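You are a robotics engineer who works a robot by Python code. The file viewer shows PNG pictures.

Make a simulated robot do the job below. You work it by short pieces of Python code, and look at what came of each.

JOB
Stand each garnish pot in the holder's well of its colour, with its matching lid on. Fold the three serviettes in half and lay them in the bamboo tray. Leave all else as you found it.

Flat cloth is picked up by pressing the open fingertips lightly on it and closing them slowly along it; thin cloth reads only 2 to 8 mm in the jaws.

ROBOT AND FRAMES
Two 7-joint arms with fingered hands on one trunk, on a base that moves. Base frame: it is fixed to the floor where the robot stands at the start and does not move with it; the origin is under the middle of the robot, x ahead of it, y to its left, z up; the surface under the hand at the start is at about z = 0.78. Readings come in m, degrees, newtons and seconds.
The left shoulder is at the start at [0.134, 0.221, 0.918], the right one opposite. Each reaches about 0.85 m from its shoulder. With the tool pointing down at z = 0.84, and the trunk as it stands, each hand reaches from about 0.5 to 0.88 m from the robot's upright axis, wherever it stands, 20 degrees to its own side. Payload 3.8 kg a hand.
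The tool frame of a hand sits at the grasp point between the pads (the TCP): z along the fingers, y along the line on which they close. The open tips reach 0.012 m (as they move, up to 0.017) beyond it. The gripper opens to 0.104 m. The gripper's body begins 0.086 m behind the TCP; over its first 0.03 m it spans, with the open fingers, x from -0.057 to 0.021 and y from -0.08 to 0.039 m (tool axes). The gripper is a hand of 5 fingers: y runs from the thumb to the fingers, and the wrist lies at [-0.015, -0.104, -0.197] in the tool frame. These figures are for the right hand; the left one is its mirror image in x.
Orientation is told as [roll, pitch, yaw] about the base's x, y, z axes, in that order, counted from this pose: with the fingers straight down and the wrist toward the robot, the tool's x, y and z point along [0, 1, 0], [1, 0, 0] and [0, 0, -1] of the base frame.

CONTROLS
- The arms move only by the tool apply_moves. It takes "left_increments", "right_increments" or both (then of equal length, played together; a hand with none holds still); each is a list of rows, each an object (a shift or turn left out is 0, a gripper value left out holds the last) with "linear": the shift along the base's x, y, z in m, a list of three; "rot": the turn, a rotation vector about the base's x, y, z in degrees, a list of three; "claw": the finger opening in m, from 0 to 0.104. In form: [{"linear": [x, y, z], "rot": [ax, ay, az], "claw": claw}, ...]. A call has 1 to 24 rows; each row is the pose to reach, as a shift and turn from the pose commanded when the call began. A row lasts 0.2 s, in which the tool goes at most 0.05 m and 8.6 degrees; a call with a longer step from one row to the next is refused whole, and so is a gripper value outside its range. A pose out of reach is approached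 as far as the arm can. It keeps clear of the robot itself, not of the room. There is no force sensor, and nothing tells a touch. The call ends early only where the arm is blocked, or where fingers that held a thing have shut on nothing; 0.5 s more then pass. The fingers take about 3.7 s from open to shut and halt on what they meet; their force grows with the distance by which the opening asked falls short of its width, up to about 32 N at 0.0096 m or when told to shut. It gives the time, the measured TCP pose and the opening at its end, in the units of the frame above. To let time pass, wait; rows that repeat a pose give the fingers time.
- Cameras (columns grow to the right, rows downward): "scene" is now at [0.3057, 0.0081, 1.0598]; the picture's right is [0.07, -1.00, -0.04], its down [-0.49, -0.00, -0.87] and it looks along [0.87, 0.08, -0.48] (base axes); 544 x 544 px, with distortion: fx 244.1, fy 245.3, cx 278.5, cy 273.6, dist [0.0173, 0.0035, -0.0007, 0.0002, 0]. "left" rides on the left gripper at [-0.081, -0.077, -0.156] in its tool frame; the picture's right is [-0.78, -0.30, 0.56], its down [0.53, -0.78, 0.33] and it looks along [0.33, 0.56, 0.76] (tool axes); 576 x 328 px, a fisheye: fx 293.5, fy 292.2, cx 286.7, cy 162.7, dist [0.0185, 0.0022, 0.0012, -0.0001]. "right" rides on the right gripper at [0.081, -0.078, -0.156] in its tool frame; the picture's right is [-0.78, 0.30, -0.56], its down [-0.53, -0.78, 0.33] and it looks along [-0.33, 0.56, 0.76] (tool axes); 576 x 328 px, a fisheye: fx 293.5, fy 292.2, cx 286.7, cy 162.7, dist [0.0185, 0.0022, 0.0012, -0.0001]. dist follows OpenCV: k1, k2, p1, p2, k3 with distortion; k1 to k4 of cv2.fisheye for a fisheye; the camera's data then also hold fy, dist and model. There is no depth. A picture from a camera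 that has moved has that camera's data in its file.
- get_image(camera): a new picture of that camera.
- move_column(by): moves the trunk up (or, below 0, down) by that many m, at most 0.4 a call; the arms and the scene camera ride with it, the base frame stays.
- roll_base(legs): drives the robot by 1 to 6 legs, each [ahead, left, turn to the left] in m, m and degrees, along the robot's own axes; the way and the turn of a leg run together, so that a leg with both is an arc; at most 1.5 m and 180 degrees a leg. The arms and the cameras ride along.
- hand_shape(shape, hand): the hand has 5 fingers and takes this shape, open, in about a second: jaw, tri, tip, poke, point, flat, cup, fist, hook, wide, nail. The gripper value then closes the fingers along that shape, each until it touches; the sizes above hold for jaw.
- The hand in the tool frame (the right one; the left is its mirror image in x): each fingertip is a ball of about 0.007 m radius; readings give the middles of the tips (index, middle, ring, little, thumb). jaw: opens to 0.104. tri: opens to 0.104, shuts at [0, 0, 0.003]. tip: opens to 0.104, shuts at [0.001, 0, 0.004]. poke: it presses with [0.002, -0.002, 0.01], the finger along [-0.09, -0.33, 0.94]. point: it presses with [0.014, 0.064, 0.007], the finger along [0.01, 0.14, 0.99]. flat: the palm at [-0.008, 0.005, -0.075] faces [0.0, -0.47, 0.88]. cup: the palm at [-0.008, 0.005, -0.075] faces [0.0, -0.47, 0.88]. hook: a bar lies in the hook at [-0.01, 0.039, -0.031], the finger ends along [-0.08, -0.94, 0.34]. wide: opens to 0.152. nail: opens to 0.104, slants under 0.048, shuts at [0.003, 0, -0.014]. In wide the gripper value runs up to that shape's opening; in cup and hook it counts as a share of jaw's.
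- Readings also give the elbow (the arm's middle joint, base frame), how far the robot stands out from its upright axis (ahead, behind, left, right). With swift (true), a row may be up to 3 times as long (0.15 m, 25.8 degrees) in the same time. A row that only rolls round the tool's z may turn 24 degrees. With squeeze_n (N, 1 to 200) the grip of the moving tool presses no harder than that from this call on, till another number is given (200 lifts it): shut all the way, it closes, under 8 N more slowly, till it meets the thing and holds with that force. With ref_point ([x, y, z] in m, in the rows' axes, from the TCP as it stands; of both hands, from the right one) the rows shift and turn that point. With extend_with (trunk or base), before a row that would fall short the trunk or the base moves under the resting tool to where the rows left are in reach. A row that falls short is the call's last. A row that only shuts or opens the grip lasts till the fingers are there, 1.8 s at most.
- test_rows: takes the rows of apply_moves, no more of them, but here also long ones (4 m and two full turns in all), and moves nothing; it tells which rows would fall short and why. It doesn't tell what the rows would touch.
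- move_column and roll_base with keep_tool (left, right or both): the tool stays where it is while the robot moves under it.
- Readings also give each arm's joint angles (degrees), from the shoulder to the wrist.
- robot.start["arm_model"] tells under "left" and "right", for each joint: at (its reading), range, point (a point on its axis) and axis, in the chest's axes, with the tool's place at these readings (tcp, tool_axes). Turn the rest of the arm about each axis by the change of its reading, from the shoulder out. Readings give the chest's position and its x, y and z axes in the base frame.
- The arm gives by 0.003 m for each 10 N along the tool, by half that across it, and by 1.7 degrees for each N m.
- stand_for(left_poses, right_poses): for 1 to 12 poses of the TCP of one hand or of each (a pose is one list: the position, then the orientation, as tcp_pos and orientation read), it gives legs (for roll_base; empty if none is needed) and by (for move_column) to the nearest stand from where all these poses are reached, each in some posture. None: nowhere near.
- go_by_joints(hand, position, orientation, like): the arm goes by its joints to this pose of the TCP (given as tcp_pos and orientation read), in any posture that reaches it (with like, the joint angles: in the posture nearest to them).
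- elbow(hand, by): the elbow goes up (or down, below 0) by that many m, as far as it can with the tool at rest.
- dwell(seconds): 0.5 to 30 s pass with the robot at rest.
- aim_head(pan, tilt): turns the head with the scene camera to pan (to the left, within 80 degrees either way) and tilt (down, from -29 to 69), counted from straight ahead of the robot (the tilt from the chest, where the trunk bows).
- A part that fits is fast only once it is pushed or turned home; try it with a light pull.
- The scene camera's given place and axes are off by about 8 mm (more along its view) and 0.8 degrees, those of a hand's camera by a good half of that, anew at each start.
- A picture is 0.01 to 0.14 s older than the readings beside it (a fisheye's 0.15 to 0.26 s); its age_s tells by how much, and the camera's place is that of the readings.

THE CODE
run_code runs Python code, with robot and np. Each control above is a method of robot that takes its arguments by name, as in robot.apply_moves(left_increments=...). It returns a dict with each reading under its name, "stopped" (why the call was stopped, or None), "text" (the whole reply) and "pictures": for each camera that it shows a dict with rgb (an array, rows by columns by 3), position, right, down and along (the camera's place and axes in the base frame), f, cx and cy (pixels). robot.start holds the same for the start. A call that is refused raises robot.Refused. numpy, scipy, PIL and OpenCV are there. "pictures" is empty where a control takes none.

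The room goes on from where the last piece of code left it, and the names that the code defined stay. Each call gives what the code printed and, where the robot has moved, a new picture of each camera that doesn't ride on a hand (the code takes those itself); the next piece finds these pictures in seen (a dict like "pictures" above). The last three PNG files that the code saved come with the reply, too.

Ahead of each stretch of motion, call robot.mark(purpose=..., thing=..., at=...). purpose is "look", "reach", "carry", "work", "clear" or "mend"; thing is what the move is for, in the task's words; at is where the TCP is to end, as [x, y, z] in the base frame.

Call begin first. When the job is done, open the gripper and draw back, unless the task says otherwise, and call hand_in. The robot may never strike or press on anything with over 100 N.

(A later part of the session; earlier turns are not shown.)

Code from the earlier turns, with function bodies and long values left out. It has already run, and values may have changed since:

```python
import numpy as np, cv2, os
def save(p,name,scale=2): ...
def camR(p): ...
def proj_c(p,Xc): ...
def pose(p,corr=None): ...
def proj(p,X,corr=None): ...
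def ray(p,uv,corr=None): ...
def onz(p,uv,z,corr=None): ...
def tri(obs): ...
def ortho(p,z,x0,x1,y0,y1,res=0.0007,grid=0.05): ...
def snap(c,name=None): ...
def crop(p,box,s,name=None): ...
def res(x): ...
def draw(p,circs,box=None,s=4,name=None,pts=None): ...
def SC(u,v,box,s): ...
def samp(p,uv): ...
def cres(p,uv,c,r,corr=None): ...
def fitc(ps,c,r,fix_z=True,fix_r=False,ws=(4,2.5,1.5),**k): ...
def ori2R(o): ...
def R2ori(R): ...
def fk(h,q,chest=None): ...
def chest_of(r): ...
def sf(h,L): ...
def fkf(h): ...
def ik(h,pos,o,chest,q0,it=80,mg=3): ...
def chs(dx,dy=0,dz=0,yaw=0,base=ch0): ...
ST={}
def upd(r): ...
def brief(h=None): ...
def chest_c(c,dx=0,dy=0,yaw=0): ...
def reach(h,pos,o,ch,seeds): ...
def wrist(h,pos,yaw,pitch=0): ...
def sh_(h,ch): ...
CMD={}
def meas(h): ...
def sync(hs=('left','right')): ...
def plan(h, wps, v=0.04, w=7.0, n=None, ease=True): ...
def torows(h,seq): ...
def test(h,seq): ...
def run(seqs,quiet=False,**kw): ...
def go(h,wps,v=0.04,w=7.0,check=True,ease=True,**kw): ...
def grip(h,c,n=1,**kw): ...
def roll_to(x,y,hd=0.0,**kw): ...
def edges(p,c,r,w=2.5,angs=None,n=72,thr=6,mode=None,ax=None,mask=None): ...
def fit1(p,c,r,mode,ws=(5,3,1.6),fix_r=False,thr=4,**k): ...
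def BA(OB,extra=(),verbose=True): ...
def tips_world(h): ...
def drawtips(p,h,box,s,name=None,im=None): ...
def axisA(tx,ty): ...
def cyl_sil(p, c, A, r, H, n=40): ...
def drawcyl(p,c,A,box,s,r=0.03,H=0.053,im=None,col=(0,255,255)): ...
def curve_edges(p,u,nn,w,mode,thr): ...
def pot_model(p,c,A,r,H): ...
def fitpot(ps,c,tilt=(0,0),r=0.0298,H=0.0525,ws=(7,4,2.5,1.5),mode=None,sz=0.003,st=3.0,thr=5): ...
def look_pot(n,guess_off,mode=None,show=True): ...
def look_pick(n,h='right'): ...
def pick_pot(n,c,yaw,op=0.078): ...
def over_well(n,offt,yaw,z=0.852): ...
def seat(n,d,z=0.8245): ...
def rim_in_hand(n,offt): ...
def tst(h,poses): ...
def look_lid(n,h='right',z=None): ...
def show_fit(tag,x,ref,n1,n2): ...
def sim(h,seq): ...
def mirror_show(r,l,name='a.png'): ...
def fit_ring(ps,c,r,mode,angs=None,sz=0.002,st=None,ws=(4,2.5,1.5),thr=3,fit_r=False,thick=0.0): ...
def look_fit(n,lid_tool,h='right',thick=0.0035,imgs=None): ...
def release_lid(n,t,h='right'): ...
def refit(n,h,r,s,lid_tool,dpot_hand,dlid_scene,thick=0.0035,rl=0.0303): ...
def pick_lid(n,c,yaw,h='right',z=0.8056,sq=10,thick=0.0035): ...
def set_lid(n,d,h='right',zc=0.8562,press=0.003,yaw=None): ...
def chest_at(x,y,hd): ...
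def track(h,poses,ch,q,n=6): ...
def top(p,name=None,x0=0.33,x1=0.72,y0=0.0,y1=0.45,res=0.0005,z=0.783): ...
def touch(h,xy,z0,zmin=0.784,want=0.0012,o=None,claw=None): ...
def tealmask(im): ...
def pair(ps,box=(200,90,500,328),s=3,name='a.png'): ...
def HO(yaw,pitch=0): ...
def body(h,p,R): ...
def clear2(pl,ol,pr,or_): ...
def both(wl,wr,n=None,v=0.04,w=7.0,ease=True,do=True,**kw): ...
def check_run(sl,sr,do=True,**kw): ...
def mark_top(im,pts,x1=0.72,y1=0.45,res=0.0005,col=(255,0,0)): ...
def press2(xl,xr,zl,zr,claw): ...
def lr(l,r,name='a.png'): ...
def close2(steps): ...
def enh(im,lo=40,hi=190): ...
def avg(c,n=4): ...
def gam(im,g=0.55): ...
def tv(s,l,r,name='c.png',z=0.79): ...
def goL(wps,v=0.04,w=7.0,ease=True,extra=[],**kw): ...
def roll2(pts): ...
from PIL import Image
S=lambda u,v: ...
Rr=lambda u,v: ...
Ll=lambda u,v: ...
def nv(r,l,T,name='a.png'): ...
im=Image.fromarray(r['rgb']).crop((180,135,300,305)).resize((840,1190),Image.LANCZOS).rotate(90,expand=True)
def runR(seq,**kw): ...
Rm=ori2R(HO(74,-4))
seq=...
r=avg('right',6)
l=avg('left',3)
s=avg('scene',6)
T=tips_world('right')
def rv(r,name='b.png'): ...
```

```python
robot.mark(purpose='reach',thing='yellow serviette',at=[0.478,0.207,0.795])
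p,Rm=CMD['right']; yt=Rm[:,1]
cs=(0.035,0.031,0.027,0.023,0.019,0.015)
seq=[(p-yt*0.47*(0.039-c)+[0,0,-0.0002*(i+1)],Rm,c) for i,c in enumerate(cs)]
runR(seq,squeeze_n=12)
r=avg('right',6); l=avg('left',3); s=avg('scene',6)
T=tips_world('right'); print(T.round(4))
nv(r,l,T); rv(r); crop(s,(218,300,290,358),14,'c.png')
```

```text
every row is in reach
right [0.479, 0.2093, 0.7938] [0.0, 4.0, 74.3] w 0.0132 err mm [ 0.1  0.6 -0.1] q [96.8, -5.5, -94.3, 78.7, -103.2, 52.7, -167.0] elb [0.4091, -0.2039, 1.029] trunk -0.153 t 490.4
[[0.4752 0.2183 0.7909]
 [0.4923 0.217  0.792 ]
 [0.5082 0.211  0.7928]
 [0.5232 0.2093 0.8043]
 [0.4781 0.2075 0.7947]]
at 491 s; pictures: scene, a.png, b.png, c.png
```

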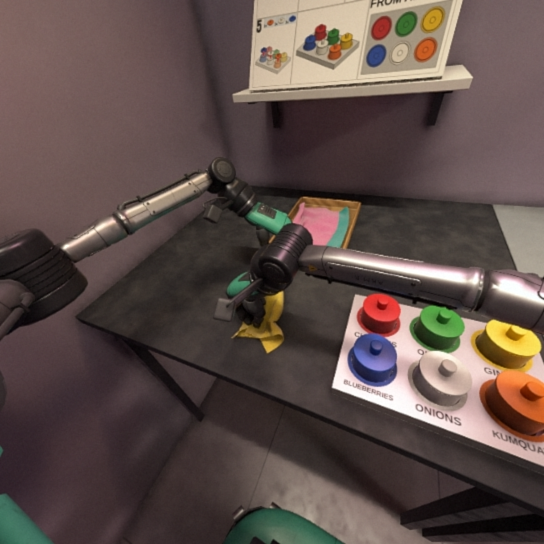

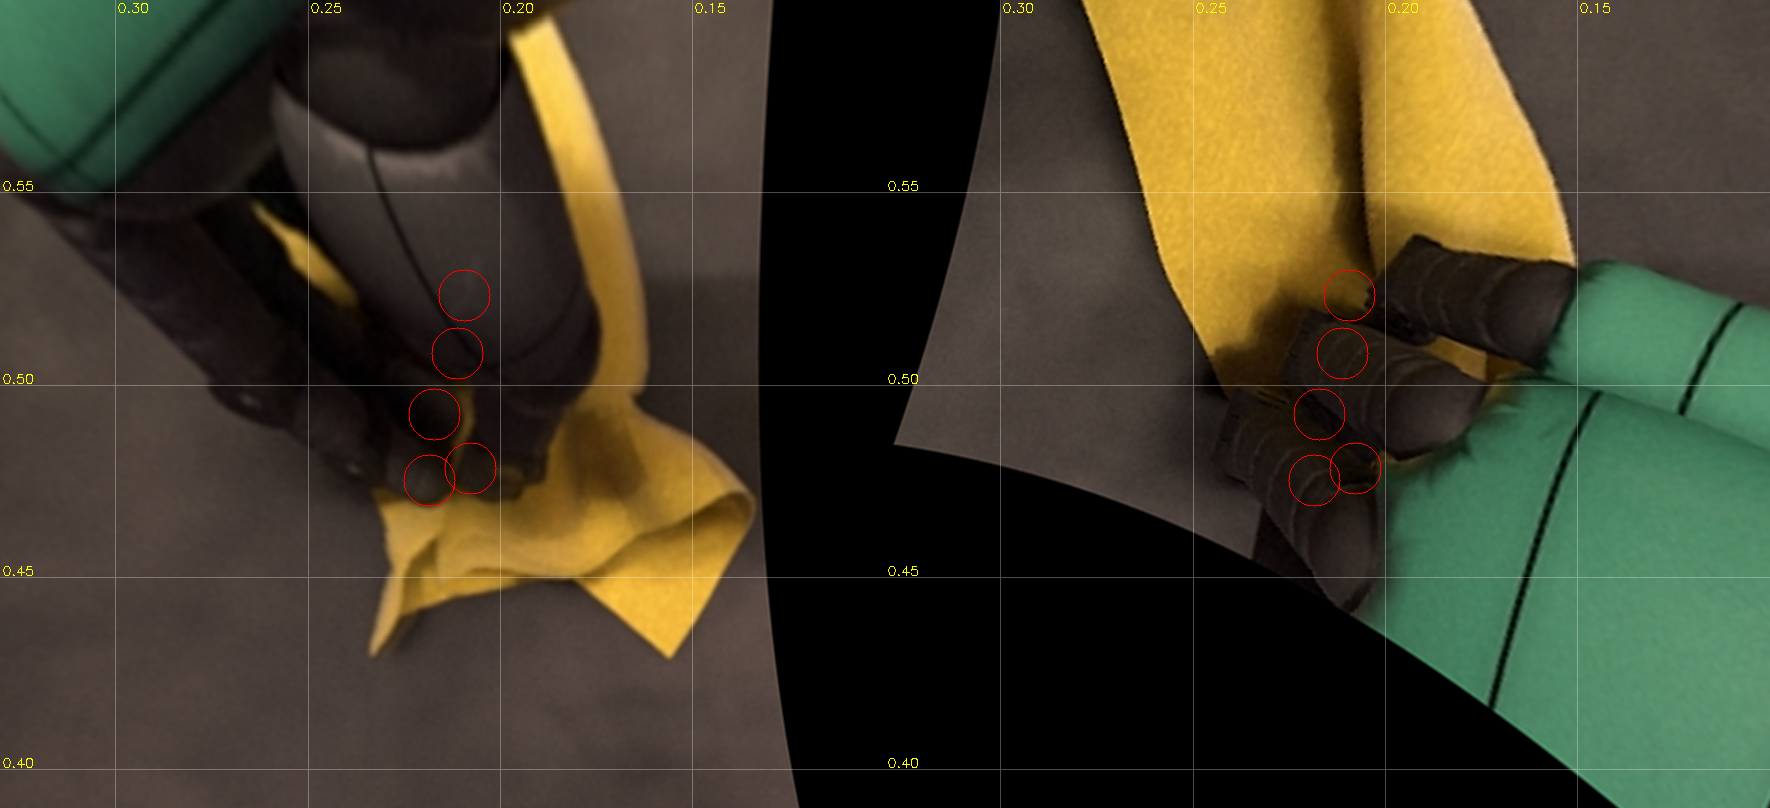

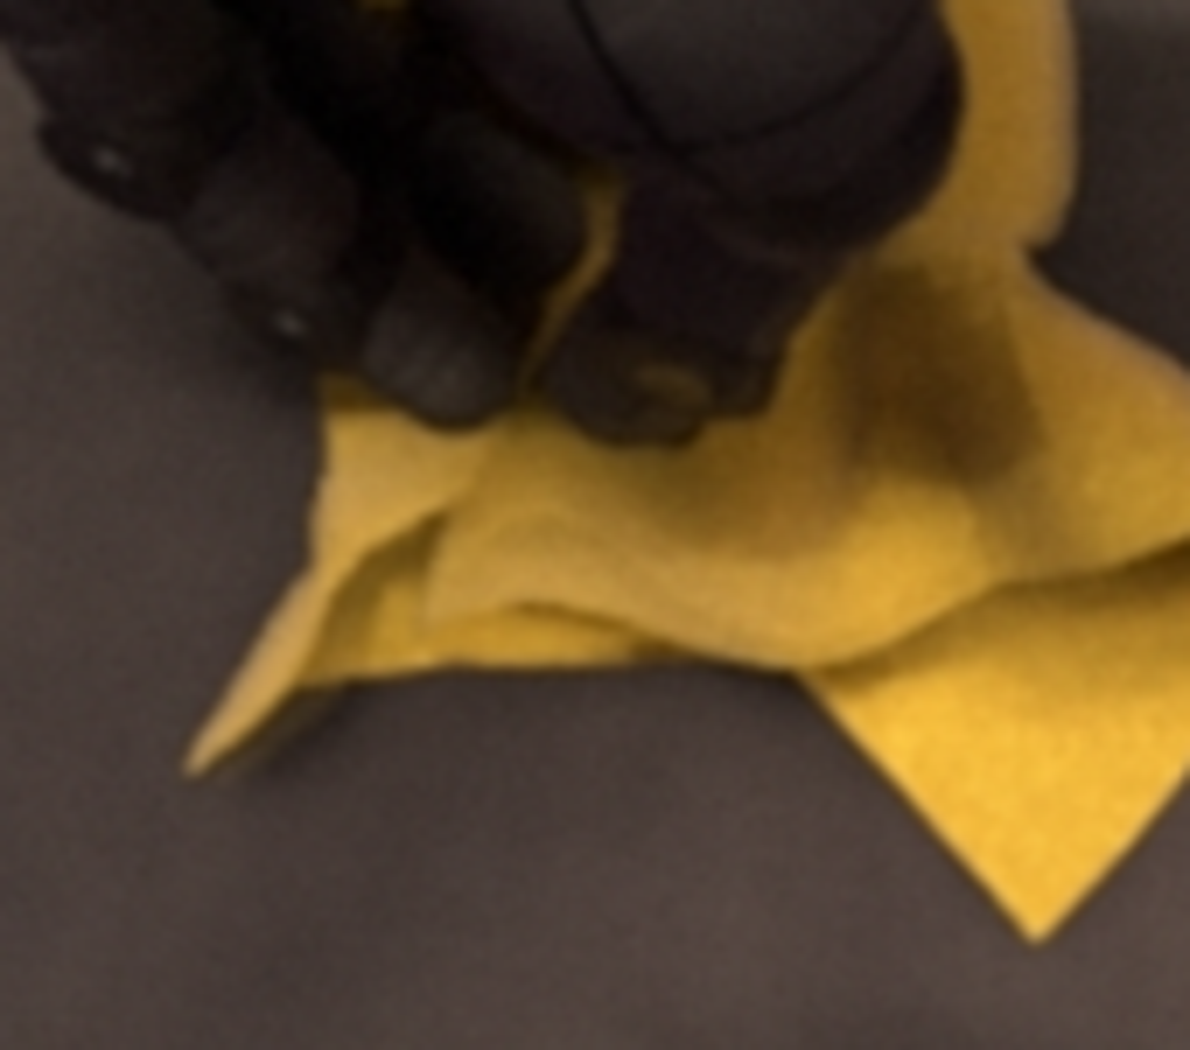

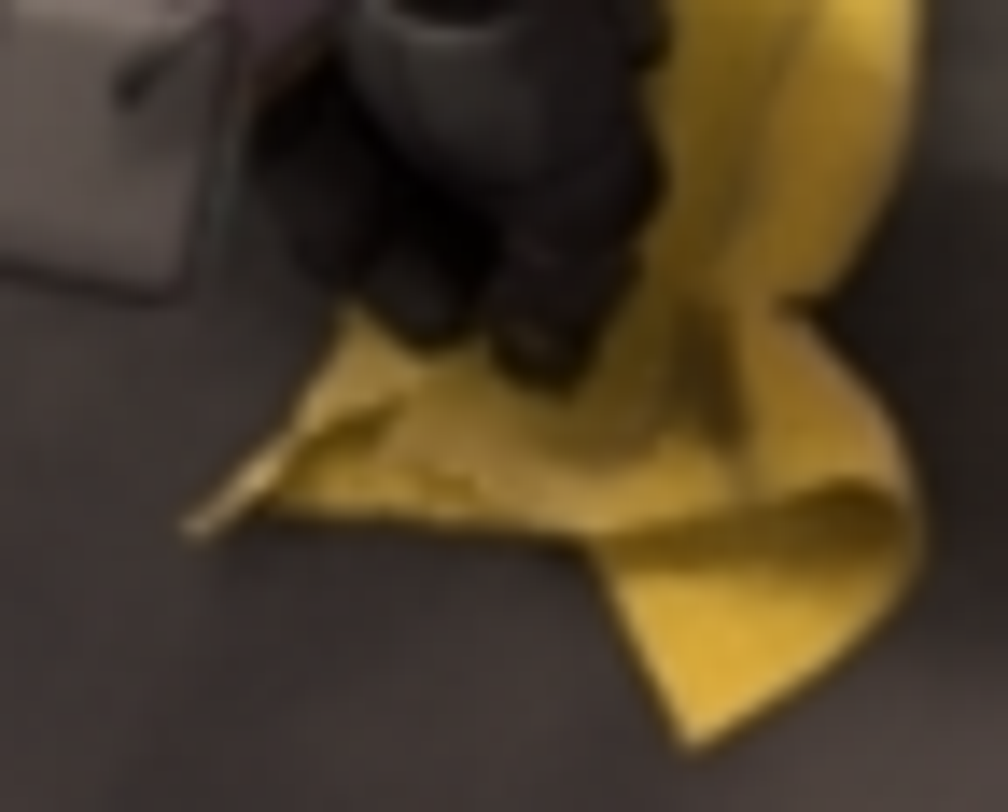

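```python
robot.mark(purpose='mend',thing='yellow serviette',at=[0.479,0.208,0.792])
cs=np.linspace(0.015,0.068,11)[1:]
seq=[]
for i,c in enumerate(cs):
    f=(i+1)/len(cs); half=0.5*(c+0.015); pit=-4+1.5*f
    yi=min(0.218+0.0055*(i+1)+0.003,0.251)   # index y
    seq.append((np.array([0.479+0.002*f,yi-half*0.96-0.0015,0.7878+0.0035+half*np.sin(np.radians(-pit))]),ori2R(HO(74,pit)),float(c)))
print(np.round([x[0] for x in seq],4))
runR(seq)
r=avg('right',6); l=avg('left',3); s=avg('scene',6)
T=tips_world('right'); print(T.round(4))
def rv(r,name='b.png'): Image.fromarray(r['rgb']).crop((150,100,350,328)).resize((1000,1140),Image.LANCZOS).rotate(90,expand=True).save(name)
nv(r,l,T); rv(r); crop(s,(218,295,300,360),13,'c.png')
```

```text
[[0.4792 0.2081 0.7925]
 [0.4794 0.211  0.7926]
 [0.4796 0.214  0.7927]
 [0.4798 0.2169 0.7928]
 [0.48   0.2199 0.7929]
 [0.4802 0.2198 0.793 ]
 [0.4804 0.2173 0.793 ]
 [0.4806 0.2147 0.7931]
 [0.4808 0.2122 0.7931]
 [0.481  0.2097 0.7931]]
every row is in reach
right [0.4805, 0.2101, 0.7944] [0.1, 2.3, 74.5] w 0.0689 err mm [-0.5  0.4  1.3] q [96.3, -4.5, -94.2, 79.6, -103.9, 51.0, -167.0] elb [0.409, -0.209, 1.027] trunk -0.153 t 493.4
[[0.4856 0.2514 0.7902]
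 [0.5032 0.2513 0.7895]
 [0.5183 0.2423 0.793 ]
 [0.5322 0.24   0.8041]
 [0.4698 0.1693 0.7935]]
at 494 s; pictures: scene, a.png, b.png, c.png
```

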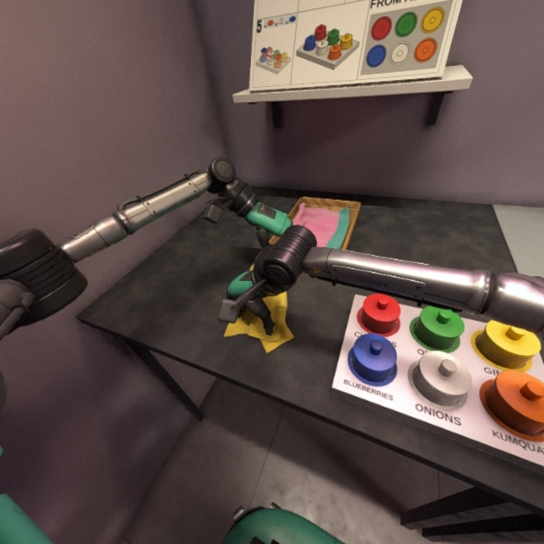

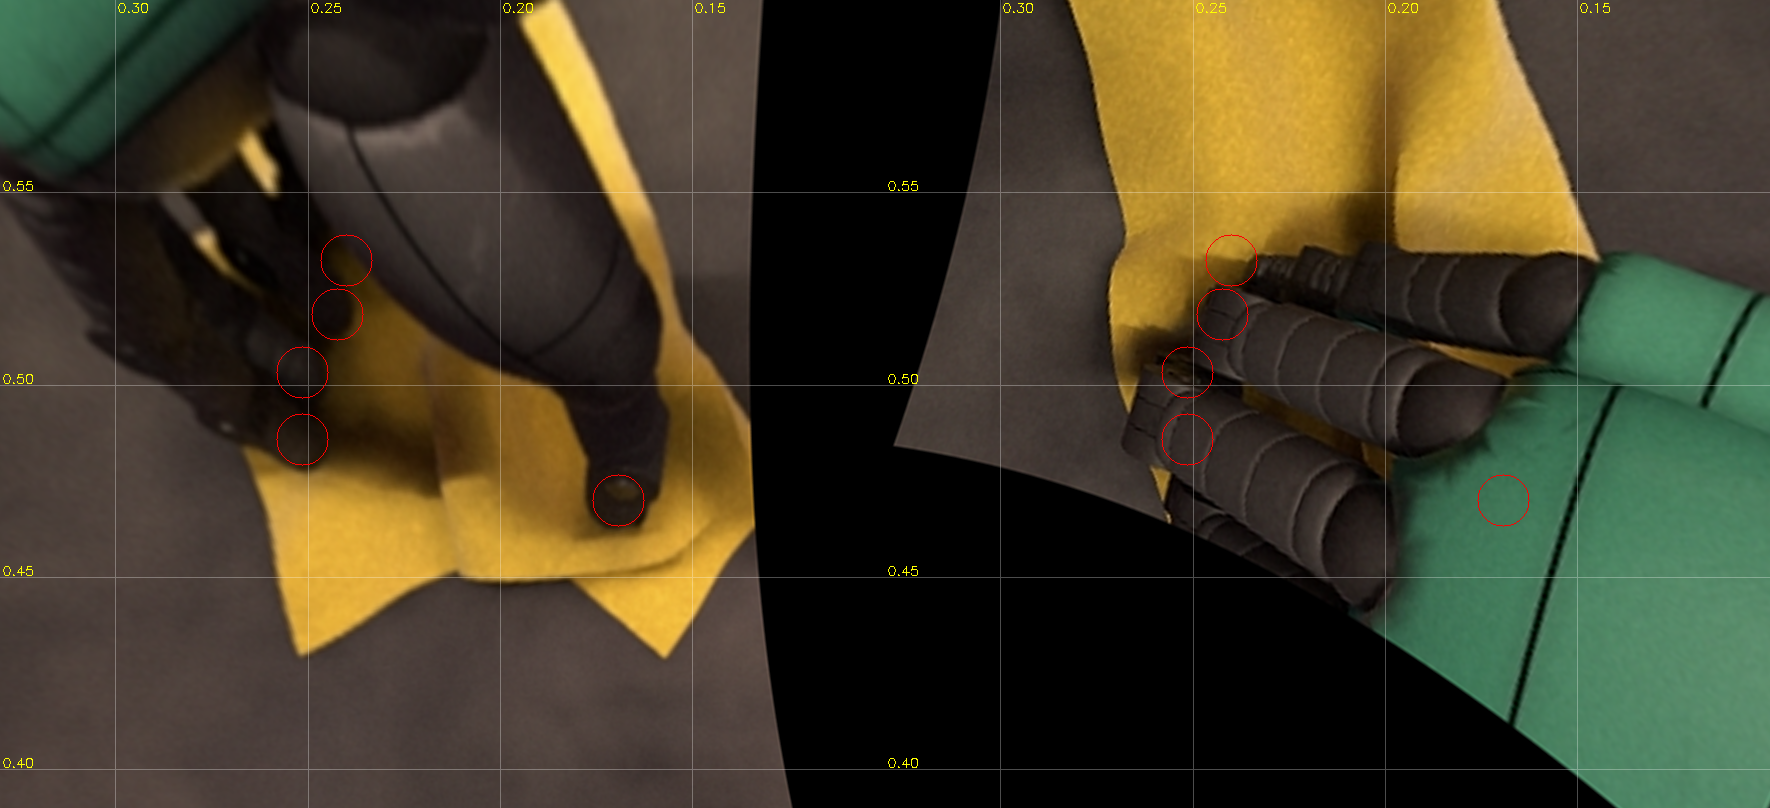

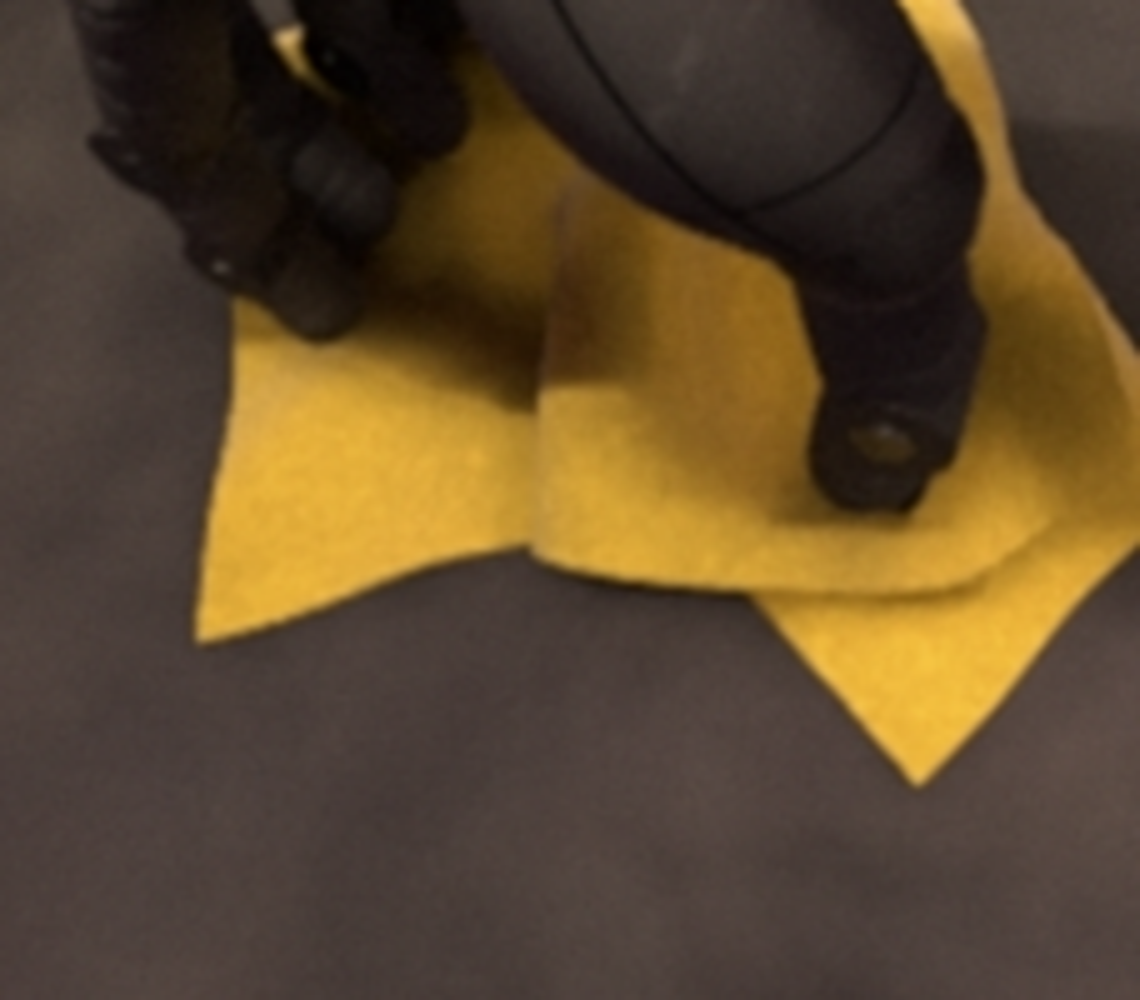

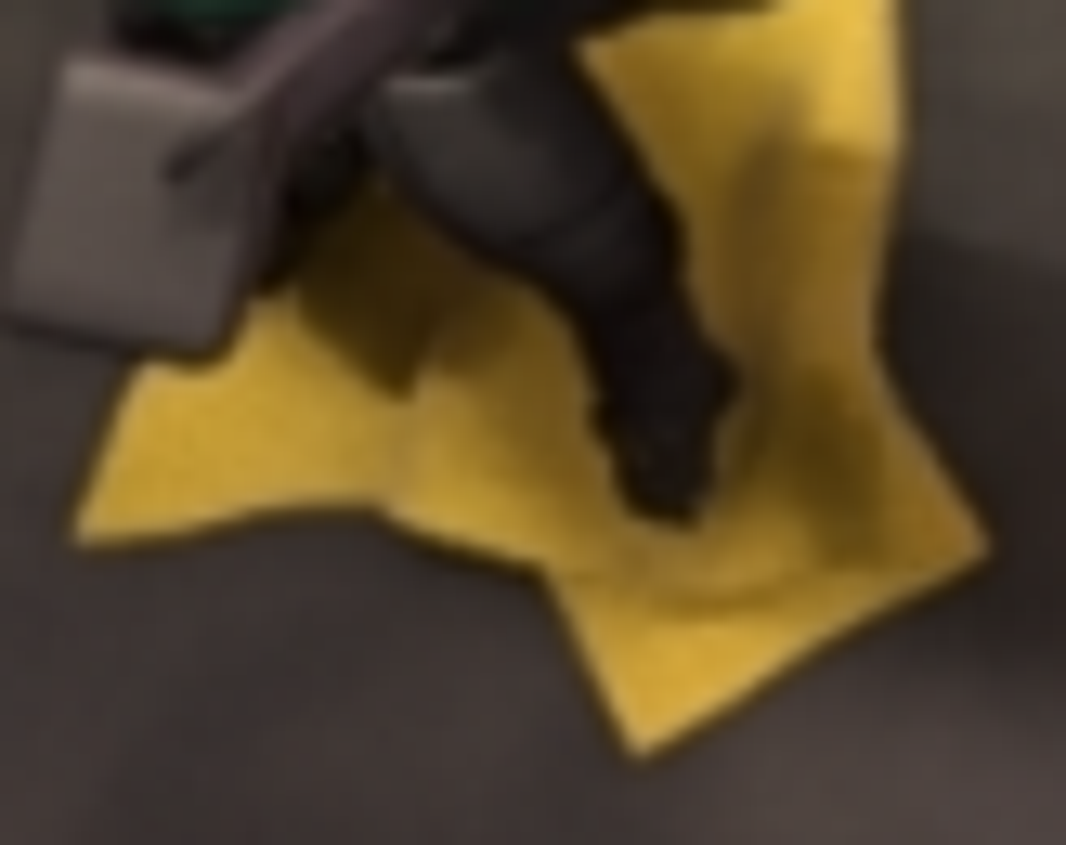

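```python
robot.mark(purpose='mend',thing='yellow serviette',at=[0.477,0.196,0.791])
p,Rm=CMD['right']
R1=ori2R(HO(74,-1.0))
p1=np.array([p[0],p[1],0.7912])
seq=[(p1,R1,0.068)]
for c in(0.073,0.078,0.083,0.088,0.093,0.098):
    seq.append((p1+np.array([-0.275,-0.961,0])*0.5*(c-0.068)+[0.1*(c-0.068),0,-0.02*(c-0.068)],R1,c))
runR(seq)
r=avg('right',6); l=avg('left',3); s=avg('scene',6)
T=tips_world('right'); print(T.round(4))
nv(r,l,T); rv(r); crop(s,(218,295,305,360),13,'c.png')
```

```text
every row is in reach
right [0.4784, 0.1962, 0.7928] [-0.3, 0.3, 74.7] w 0.0967 err mm [-1.5  1.   2.2] q [96.0, -0.5, -94.8, 84.8, -106.2, 48.9, -165.3] elb [0.412, -0.23, 1.0251] trunk -0.153 t 495.7
[[0.4877 0.2516 0.7902]
 [0.5028 0.2491 0.7881]
 [0.5201 0.2429 0.7911]
 [0.5336 0.2351 0.8086]
 [0.4632 0.1404 0.7919]]
at 496 s; pictures: scene, a.png, b.png, c.png
```

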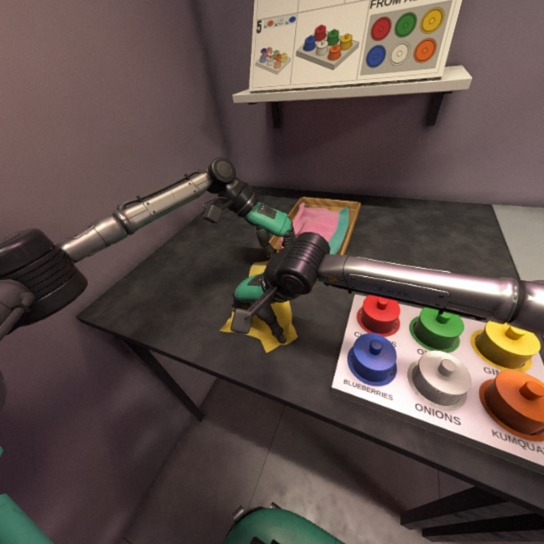

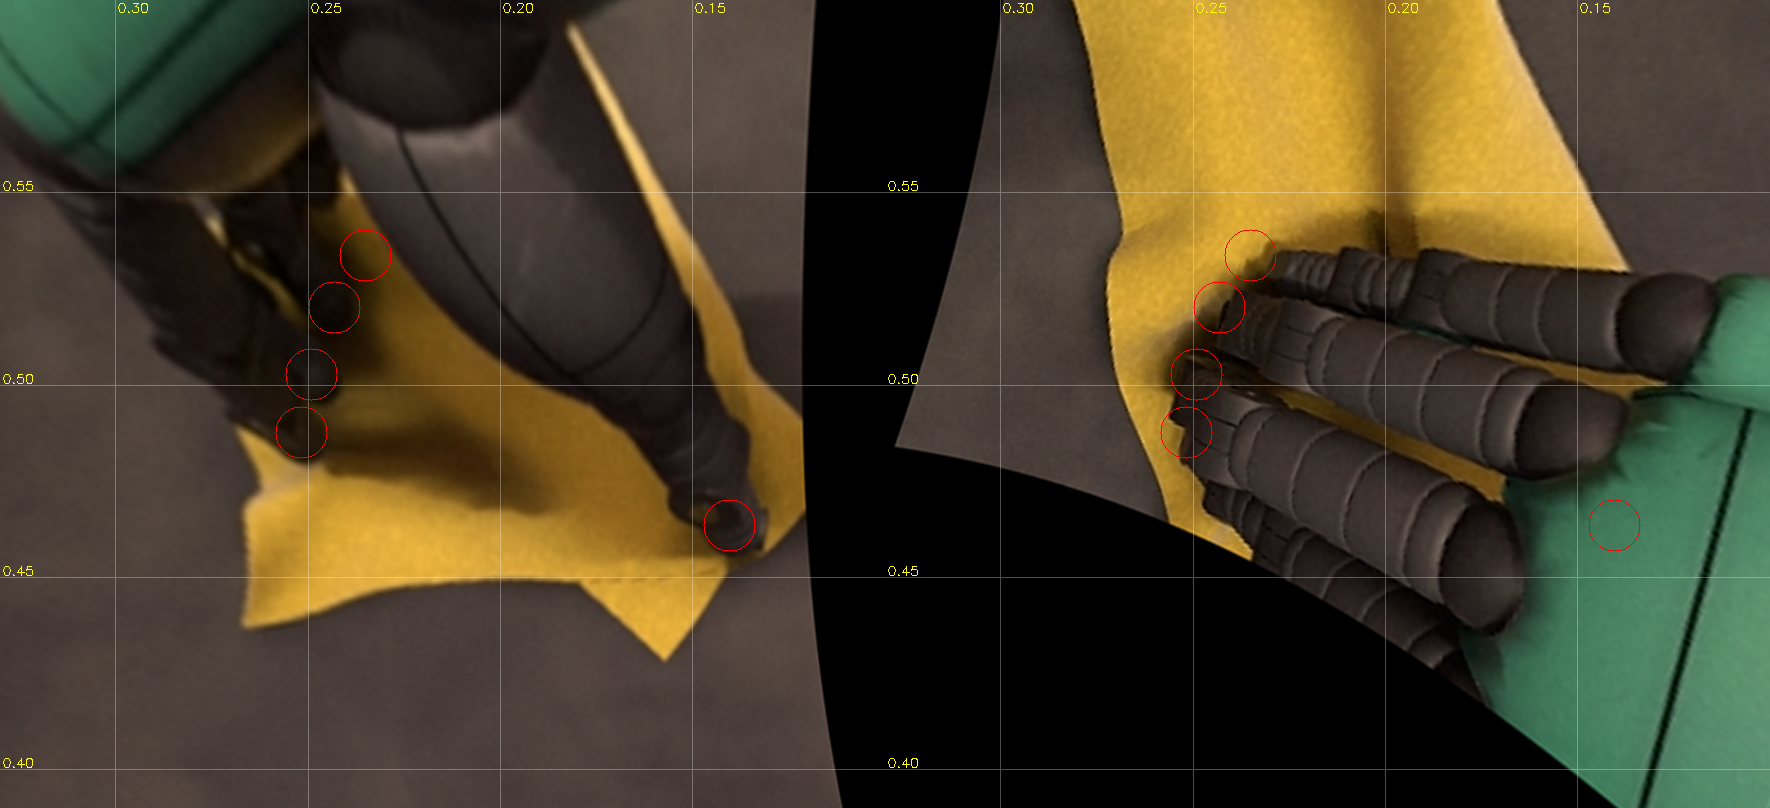

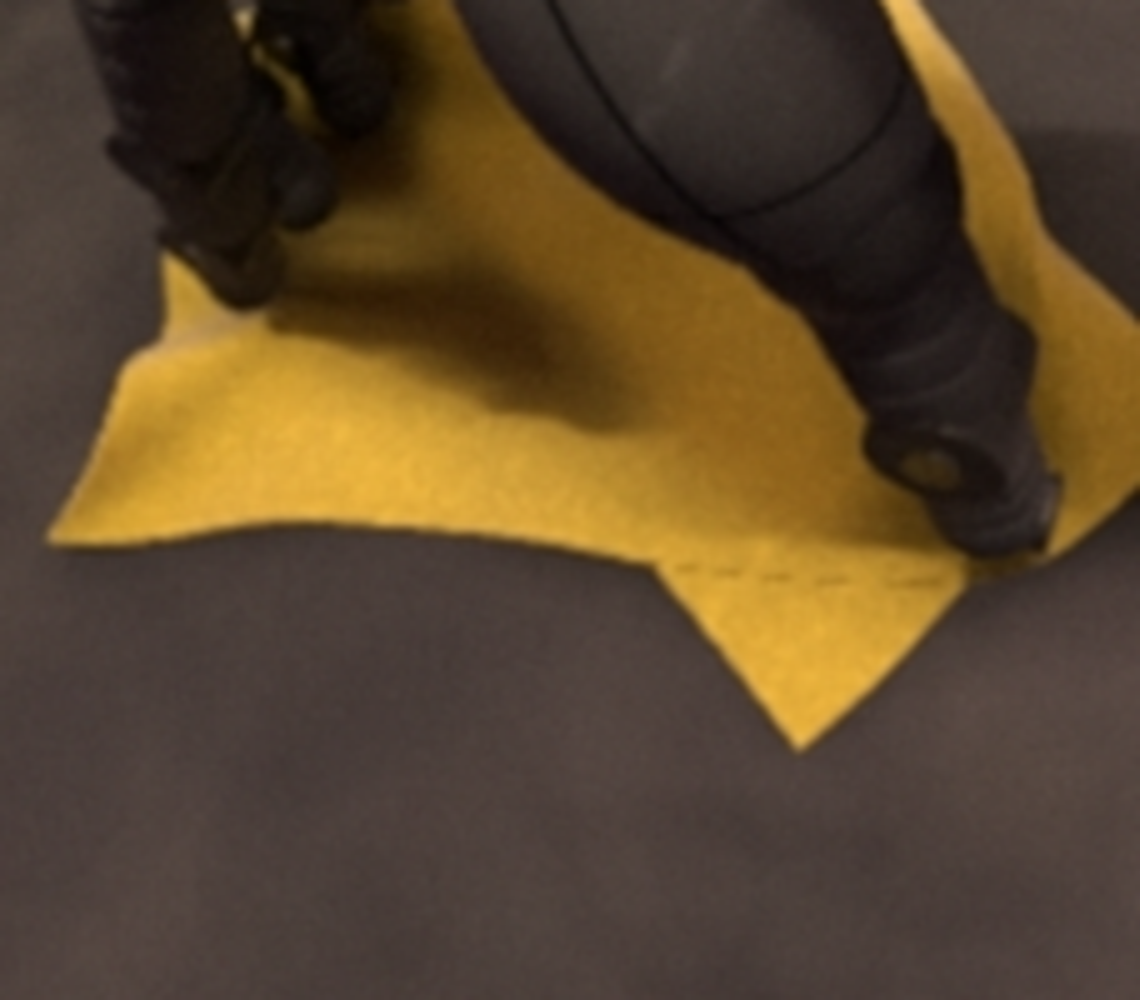

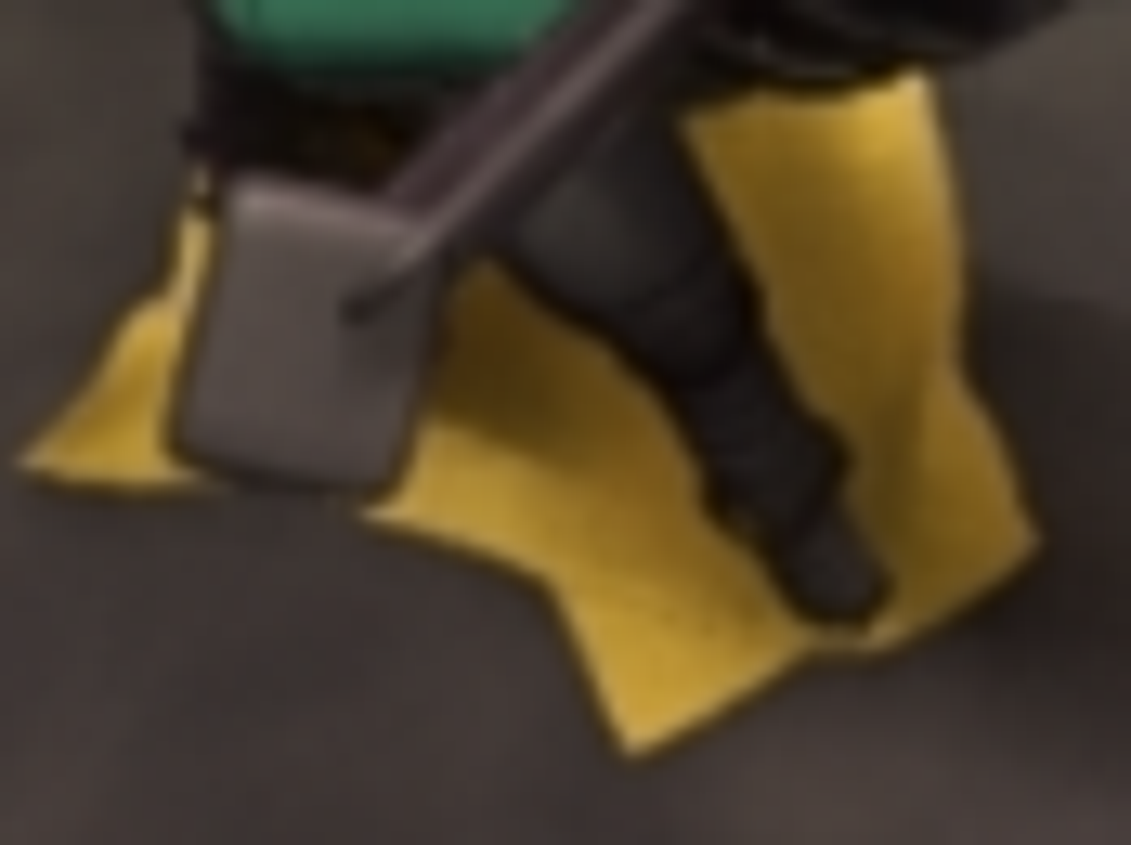

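```python
robot.mark(purpose='reach',thing='yellow serviette',at=[0.484,0.155,0.80])
R0r=ori2R(HO(76,0.2))
P=[((0.479,0.195,0.799),0.098),((0.479,0.194,0.810),0.096),((0.479,0.19,0.820),0.09),((0.480,0.184,0.824),0.084),((0.481,0.178,0.824),0.078),((0.482,0.172,0.824),0.072),((0.483,0.166,0.824),0.066),((0.484,0.161,0.824),0.06),((0.484,0.158,0.823),0.054),((0.484,0.156,0.821),0.048),((0.484,0.155,0.818),0.043),((0.484,0.155,0.815),0.043)]
seq=[(np.array(p),R0r,c) for p,c in P]
runR(seq)
r=avg('right',6); l=avg('left',3); s=avg('scene',6)
T=tips_world('right'); print(T.round(4))
def nv(r,l,T,name='a.png'): Image.fromarray(np.hstack([mark_top(top(p,z=z,x0=0.39,x1=0.60,y0=0.07,y1=0.30,res=0.00026),T,x1=0.60,y1=0.30,res=0.00026) for p,z in((r,0.783),(l,0.780))])).save(name)
def rv(r,name='b.png'): Image.fromarray(r['rgb']).crop((150,50,370,328)).resize((990,1251),Image.LANCZOS).rotate(90,expand=True).save(name)
nv(r,l,T); rv(r); crop(s,(208,265,320,365),10,'c.png')
```

```text
every row is in reach
right [0.4842, 0.1554, 0.8147] [0.0, -0.1, 76.1] w 0.0417 err mm [ 0.2  0.4 -0.3] q [97.7, 8.1, -92.7, 92.8, -103.1, 50.1, -168.5] elb [0.4151, -0.2737, 1.034] trunk -0.153 t 498.7
[[0.4847 0.1829 0.8109]
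 [0.5016 0.1803 0.8116]
 [0.5178 0.1772 0.8143]
 [0.5329 0.1749 0.8264]
 [0.4773 0.1294 0.812 ]]
at 499 s; pictures: scene, a.png, b.png, c.png
```

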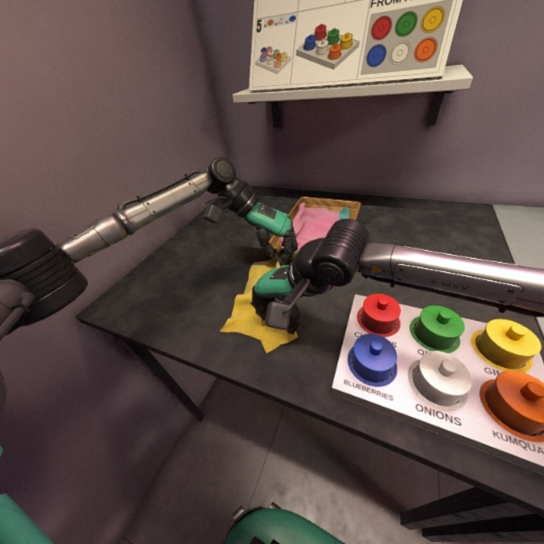

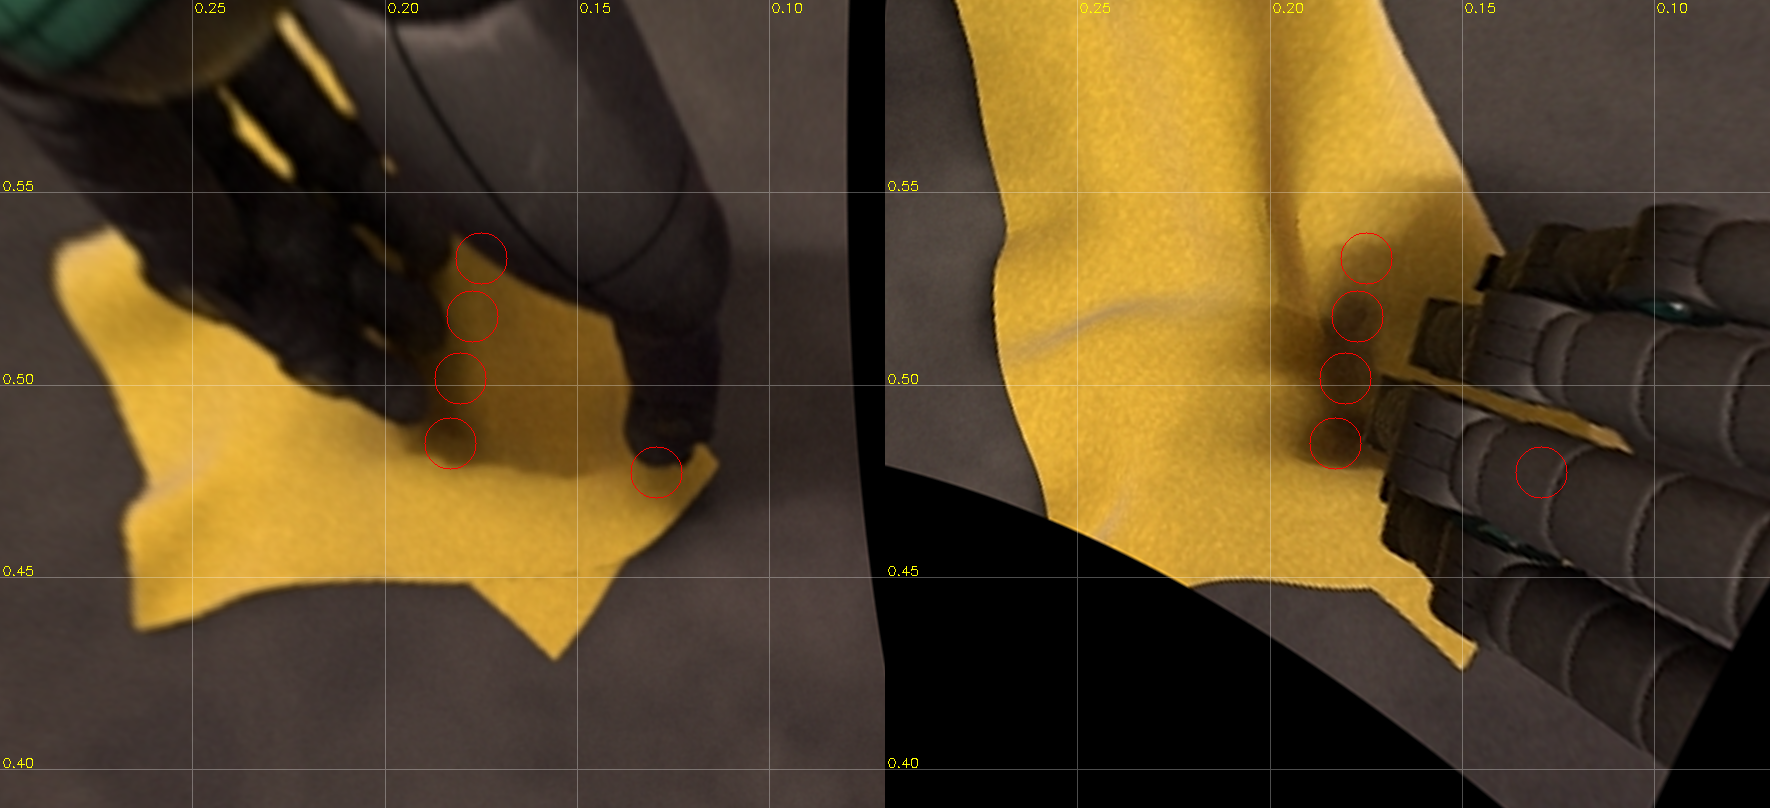

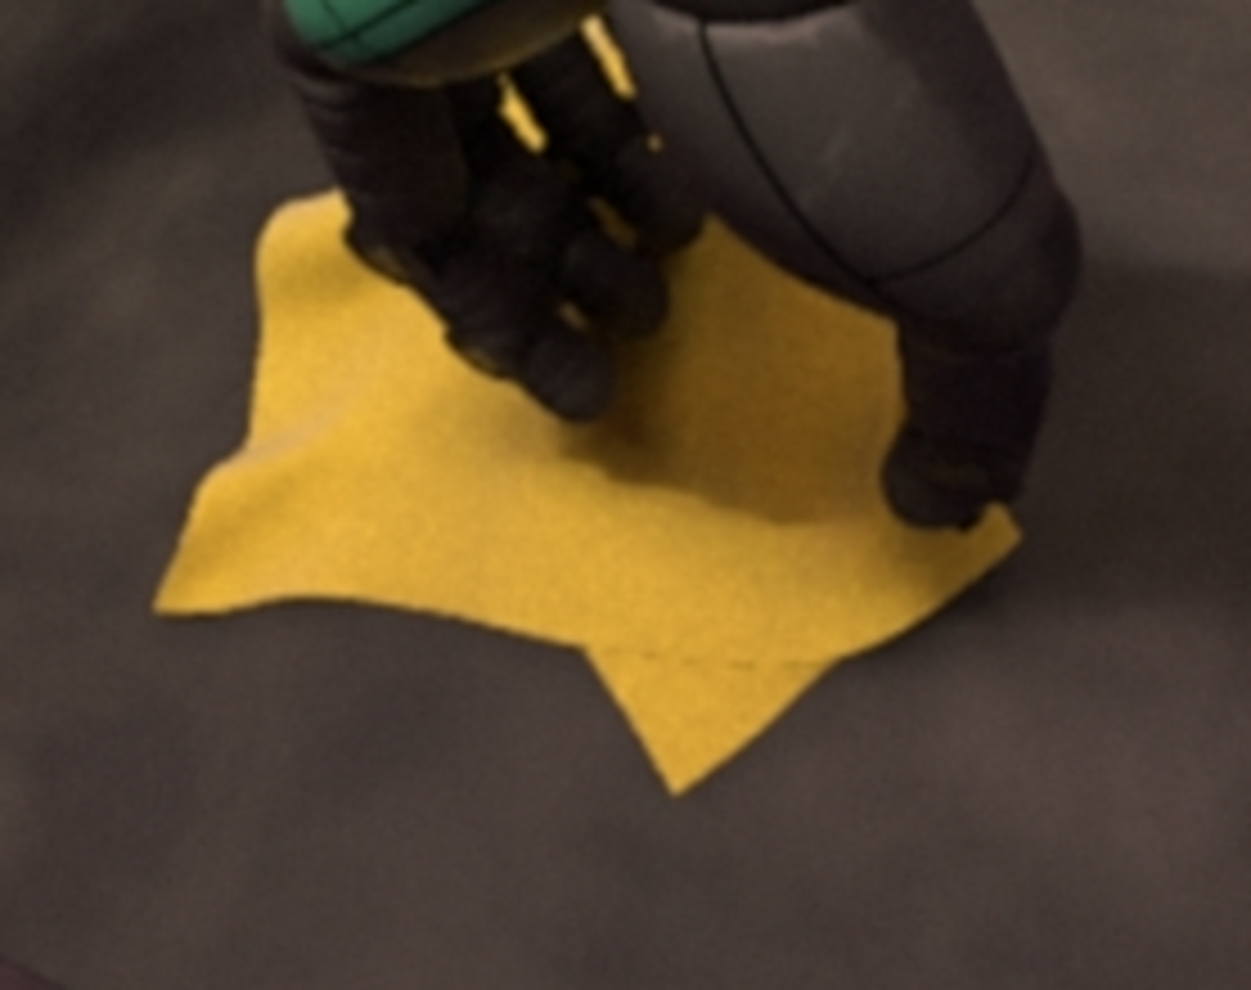

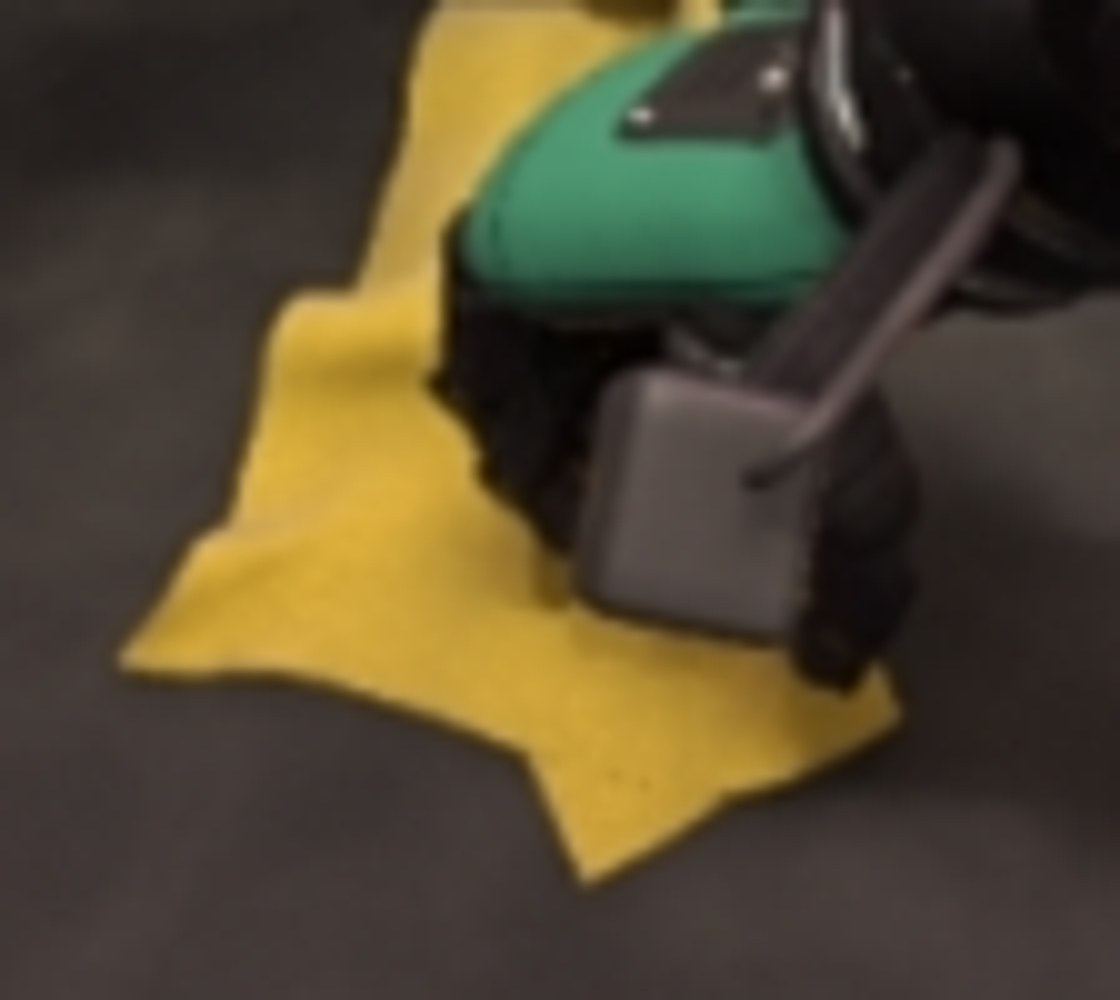

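```python
robot.mark(purpose='reach',thing='yellow serviette',at=[0.488,0.158,0.791])
p0=np.array([0.486,0.152,0.7912]); yt=R0r[:,1]*[1,1,0]
seq=[(np.array([0.485,0.153,0.806]),R0r,0.043),(p0+[0,0,0.007],R0r,0.043),(p0+[0,0,0.002],R0r,0.043),(p0,R0r,0.043)]
for i,c in enumerate((0.039,0.035,0.031,0.027,0.023)):
    seq.append((p0+yt*0.3*(0.043-c)+[0,0,-0.0003*(i+1)],R0r,c))
runR(seq,squeeze_n=14)
r=avg('right',6); l=avg('left',3); s=avg('scene',6)
T=tips_world('right'); print(T.round(4))
nv(r,l,T); rv(r); crop(s,(208,265,320,365),10,'c.png')
```

```text
every row is in reach
right [0.4875, 0.1584, 0.7915] [-0.1, -0.3, 76.2] w 0.0183 err mm [0.  0.6 1.8] q [95.5, 7.2, -94.3, 90.6, -104.7, 47.9, -169.5] elb [0.4131, -0.2689, 1.0218] trunk -0.153 t 501.0
[[0.4841 0.1709 0.7884]
 [0.5024 0.1712 0.7885]
 [0.5181 0.1648 0.79  ]
 [0.5316 0.1631 0.8044]
 [0.4853 0.1523 0.7915]]
at 501 s; pictures: scene, a.png, b.png, c.png
```

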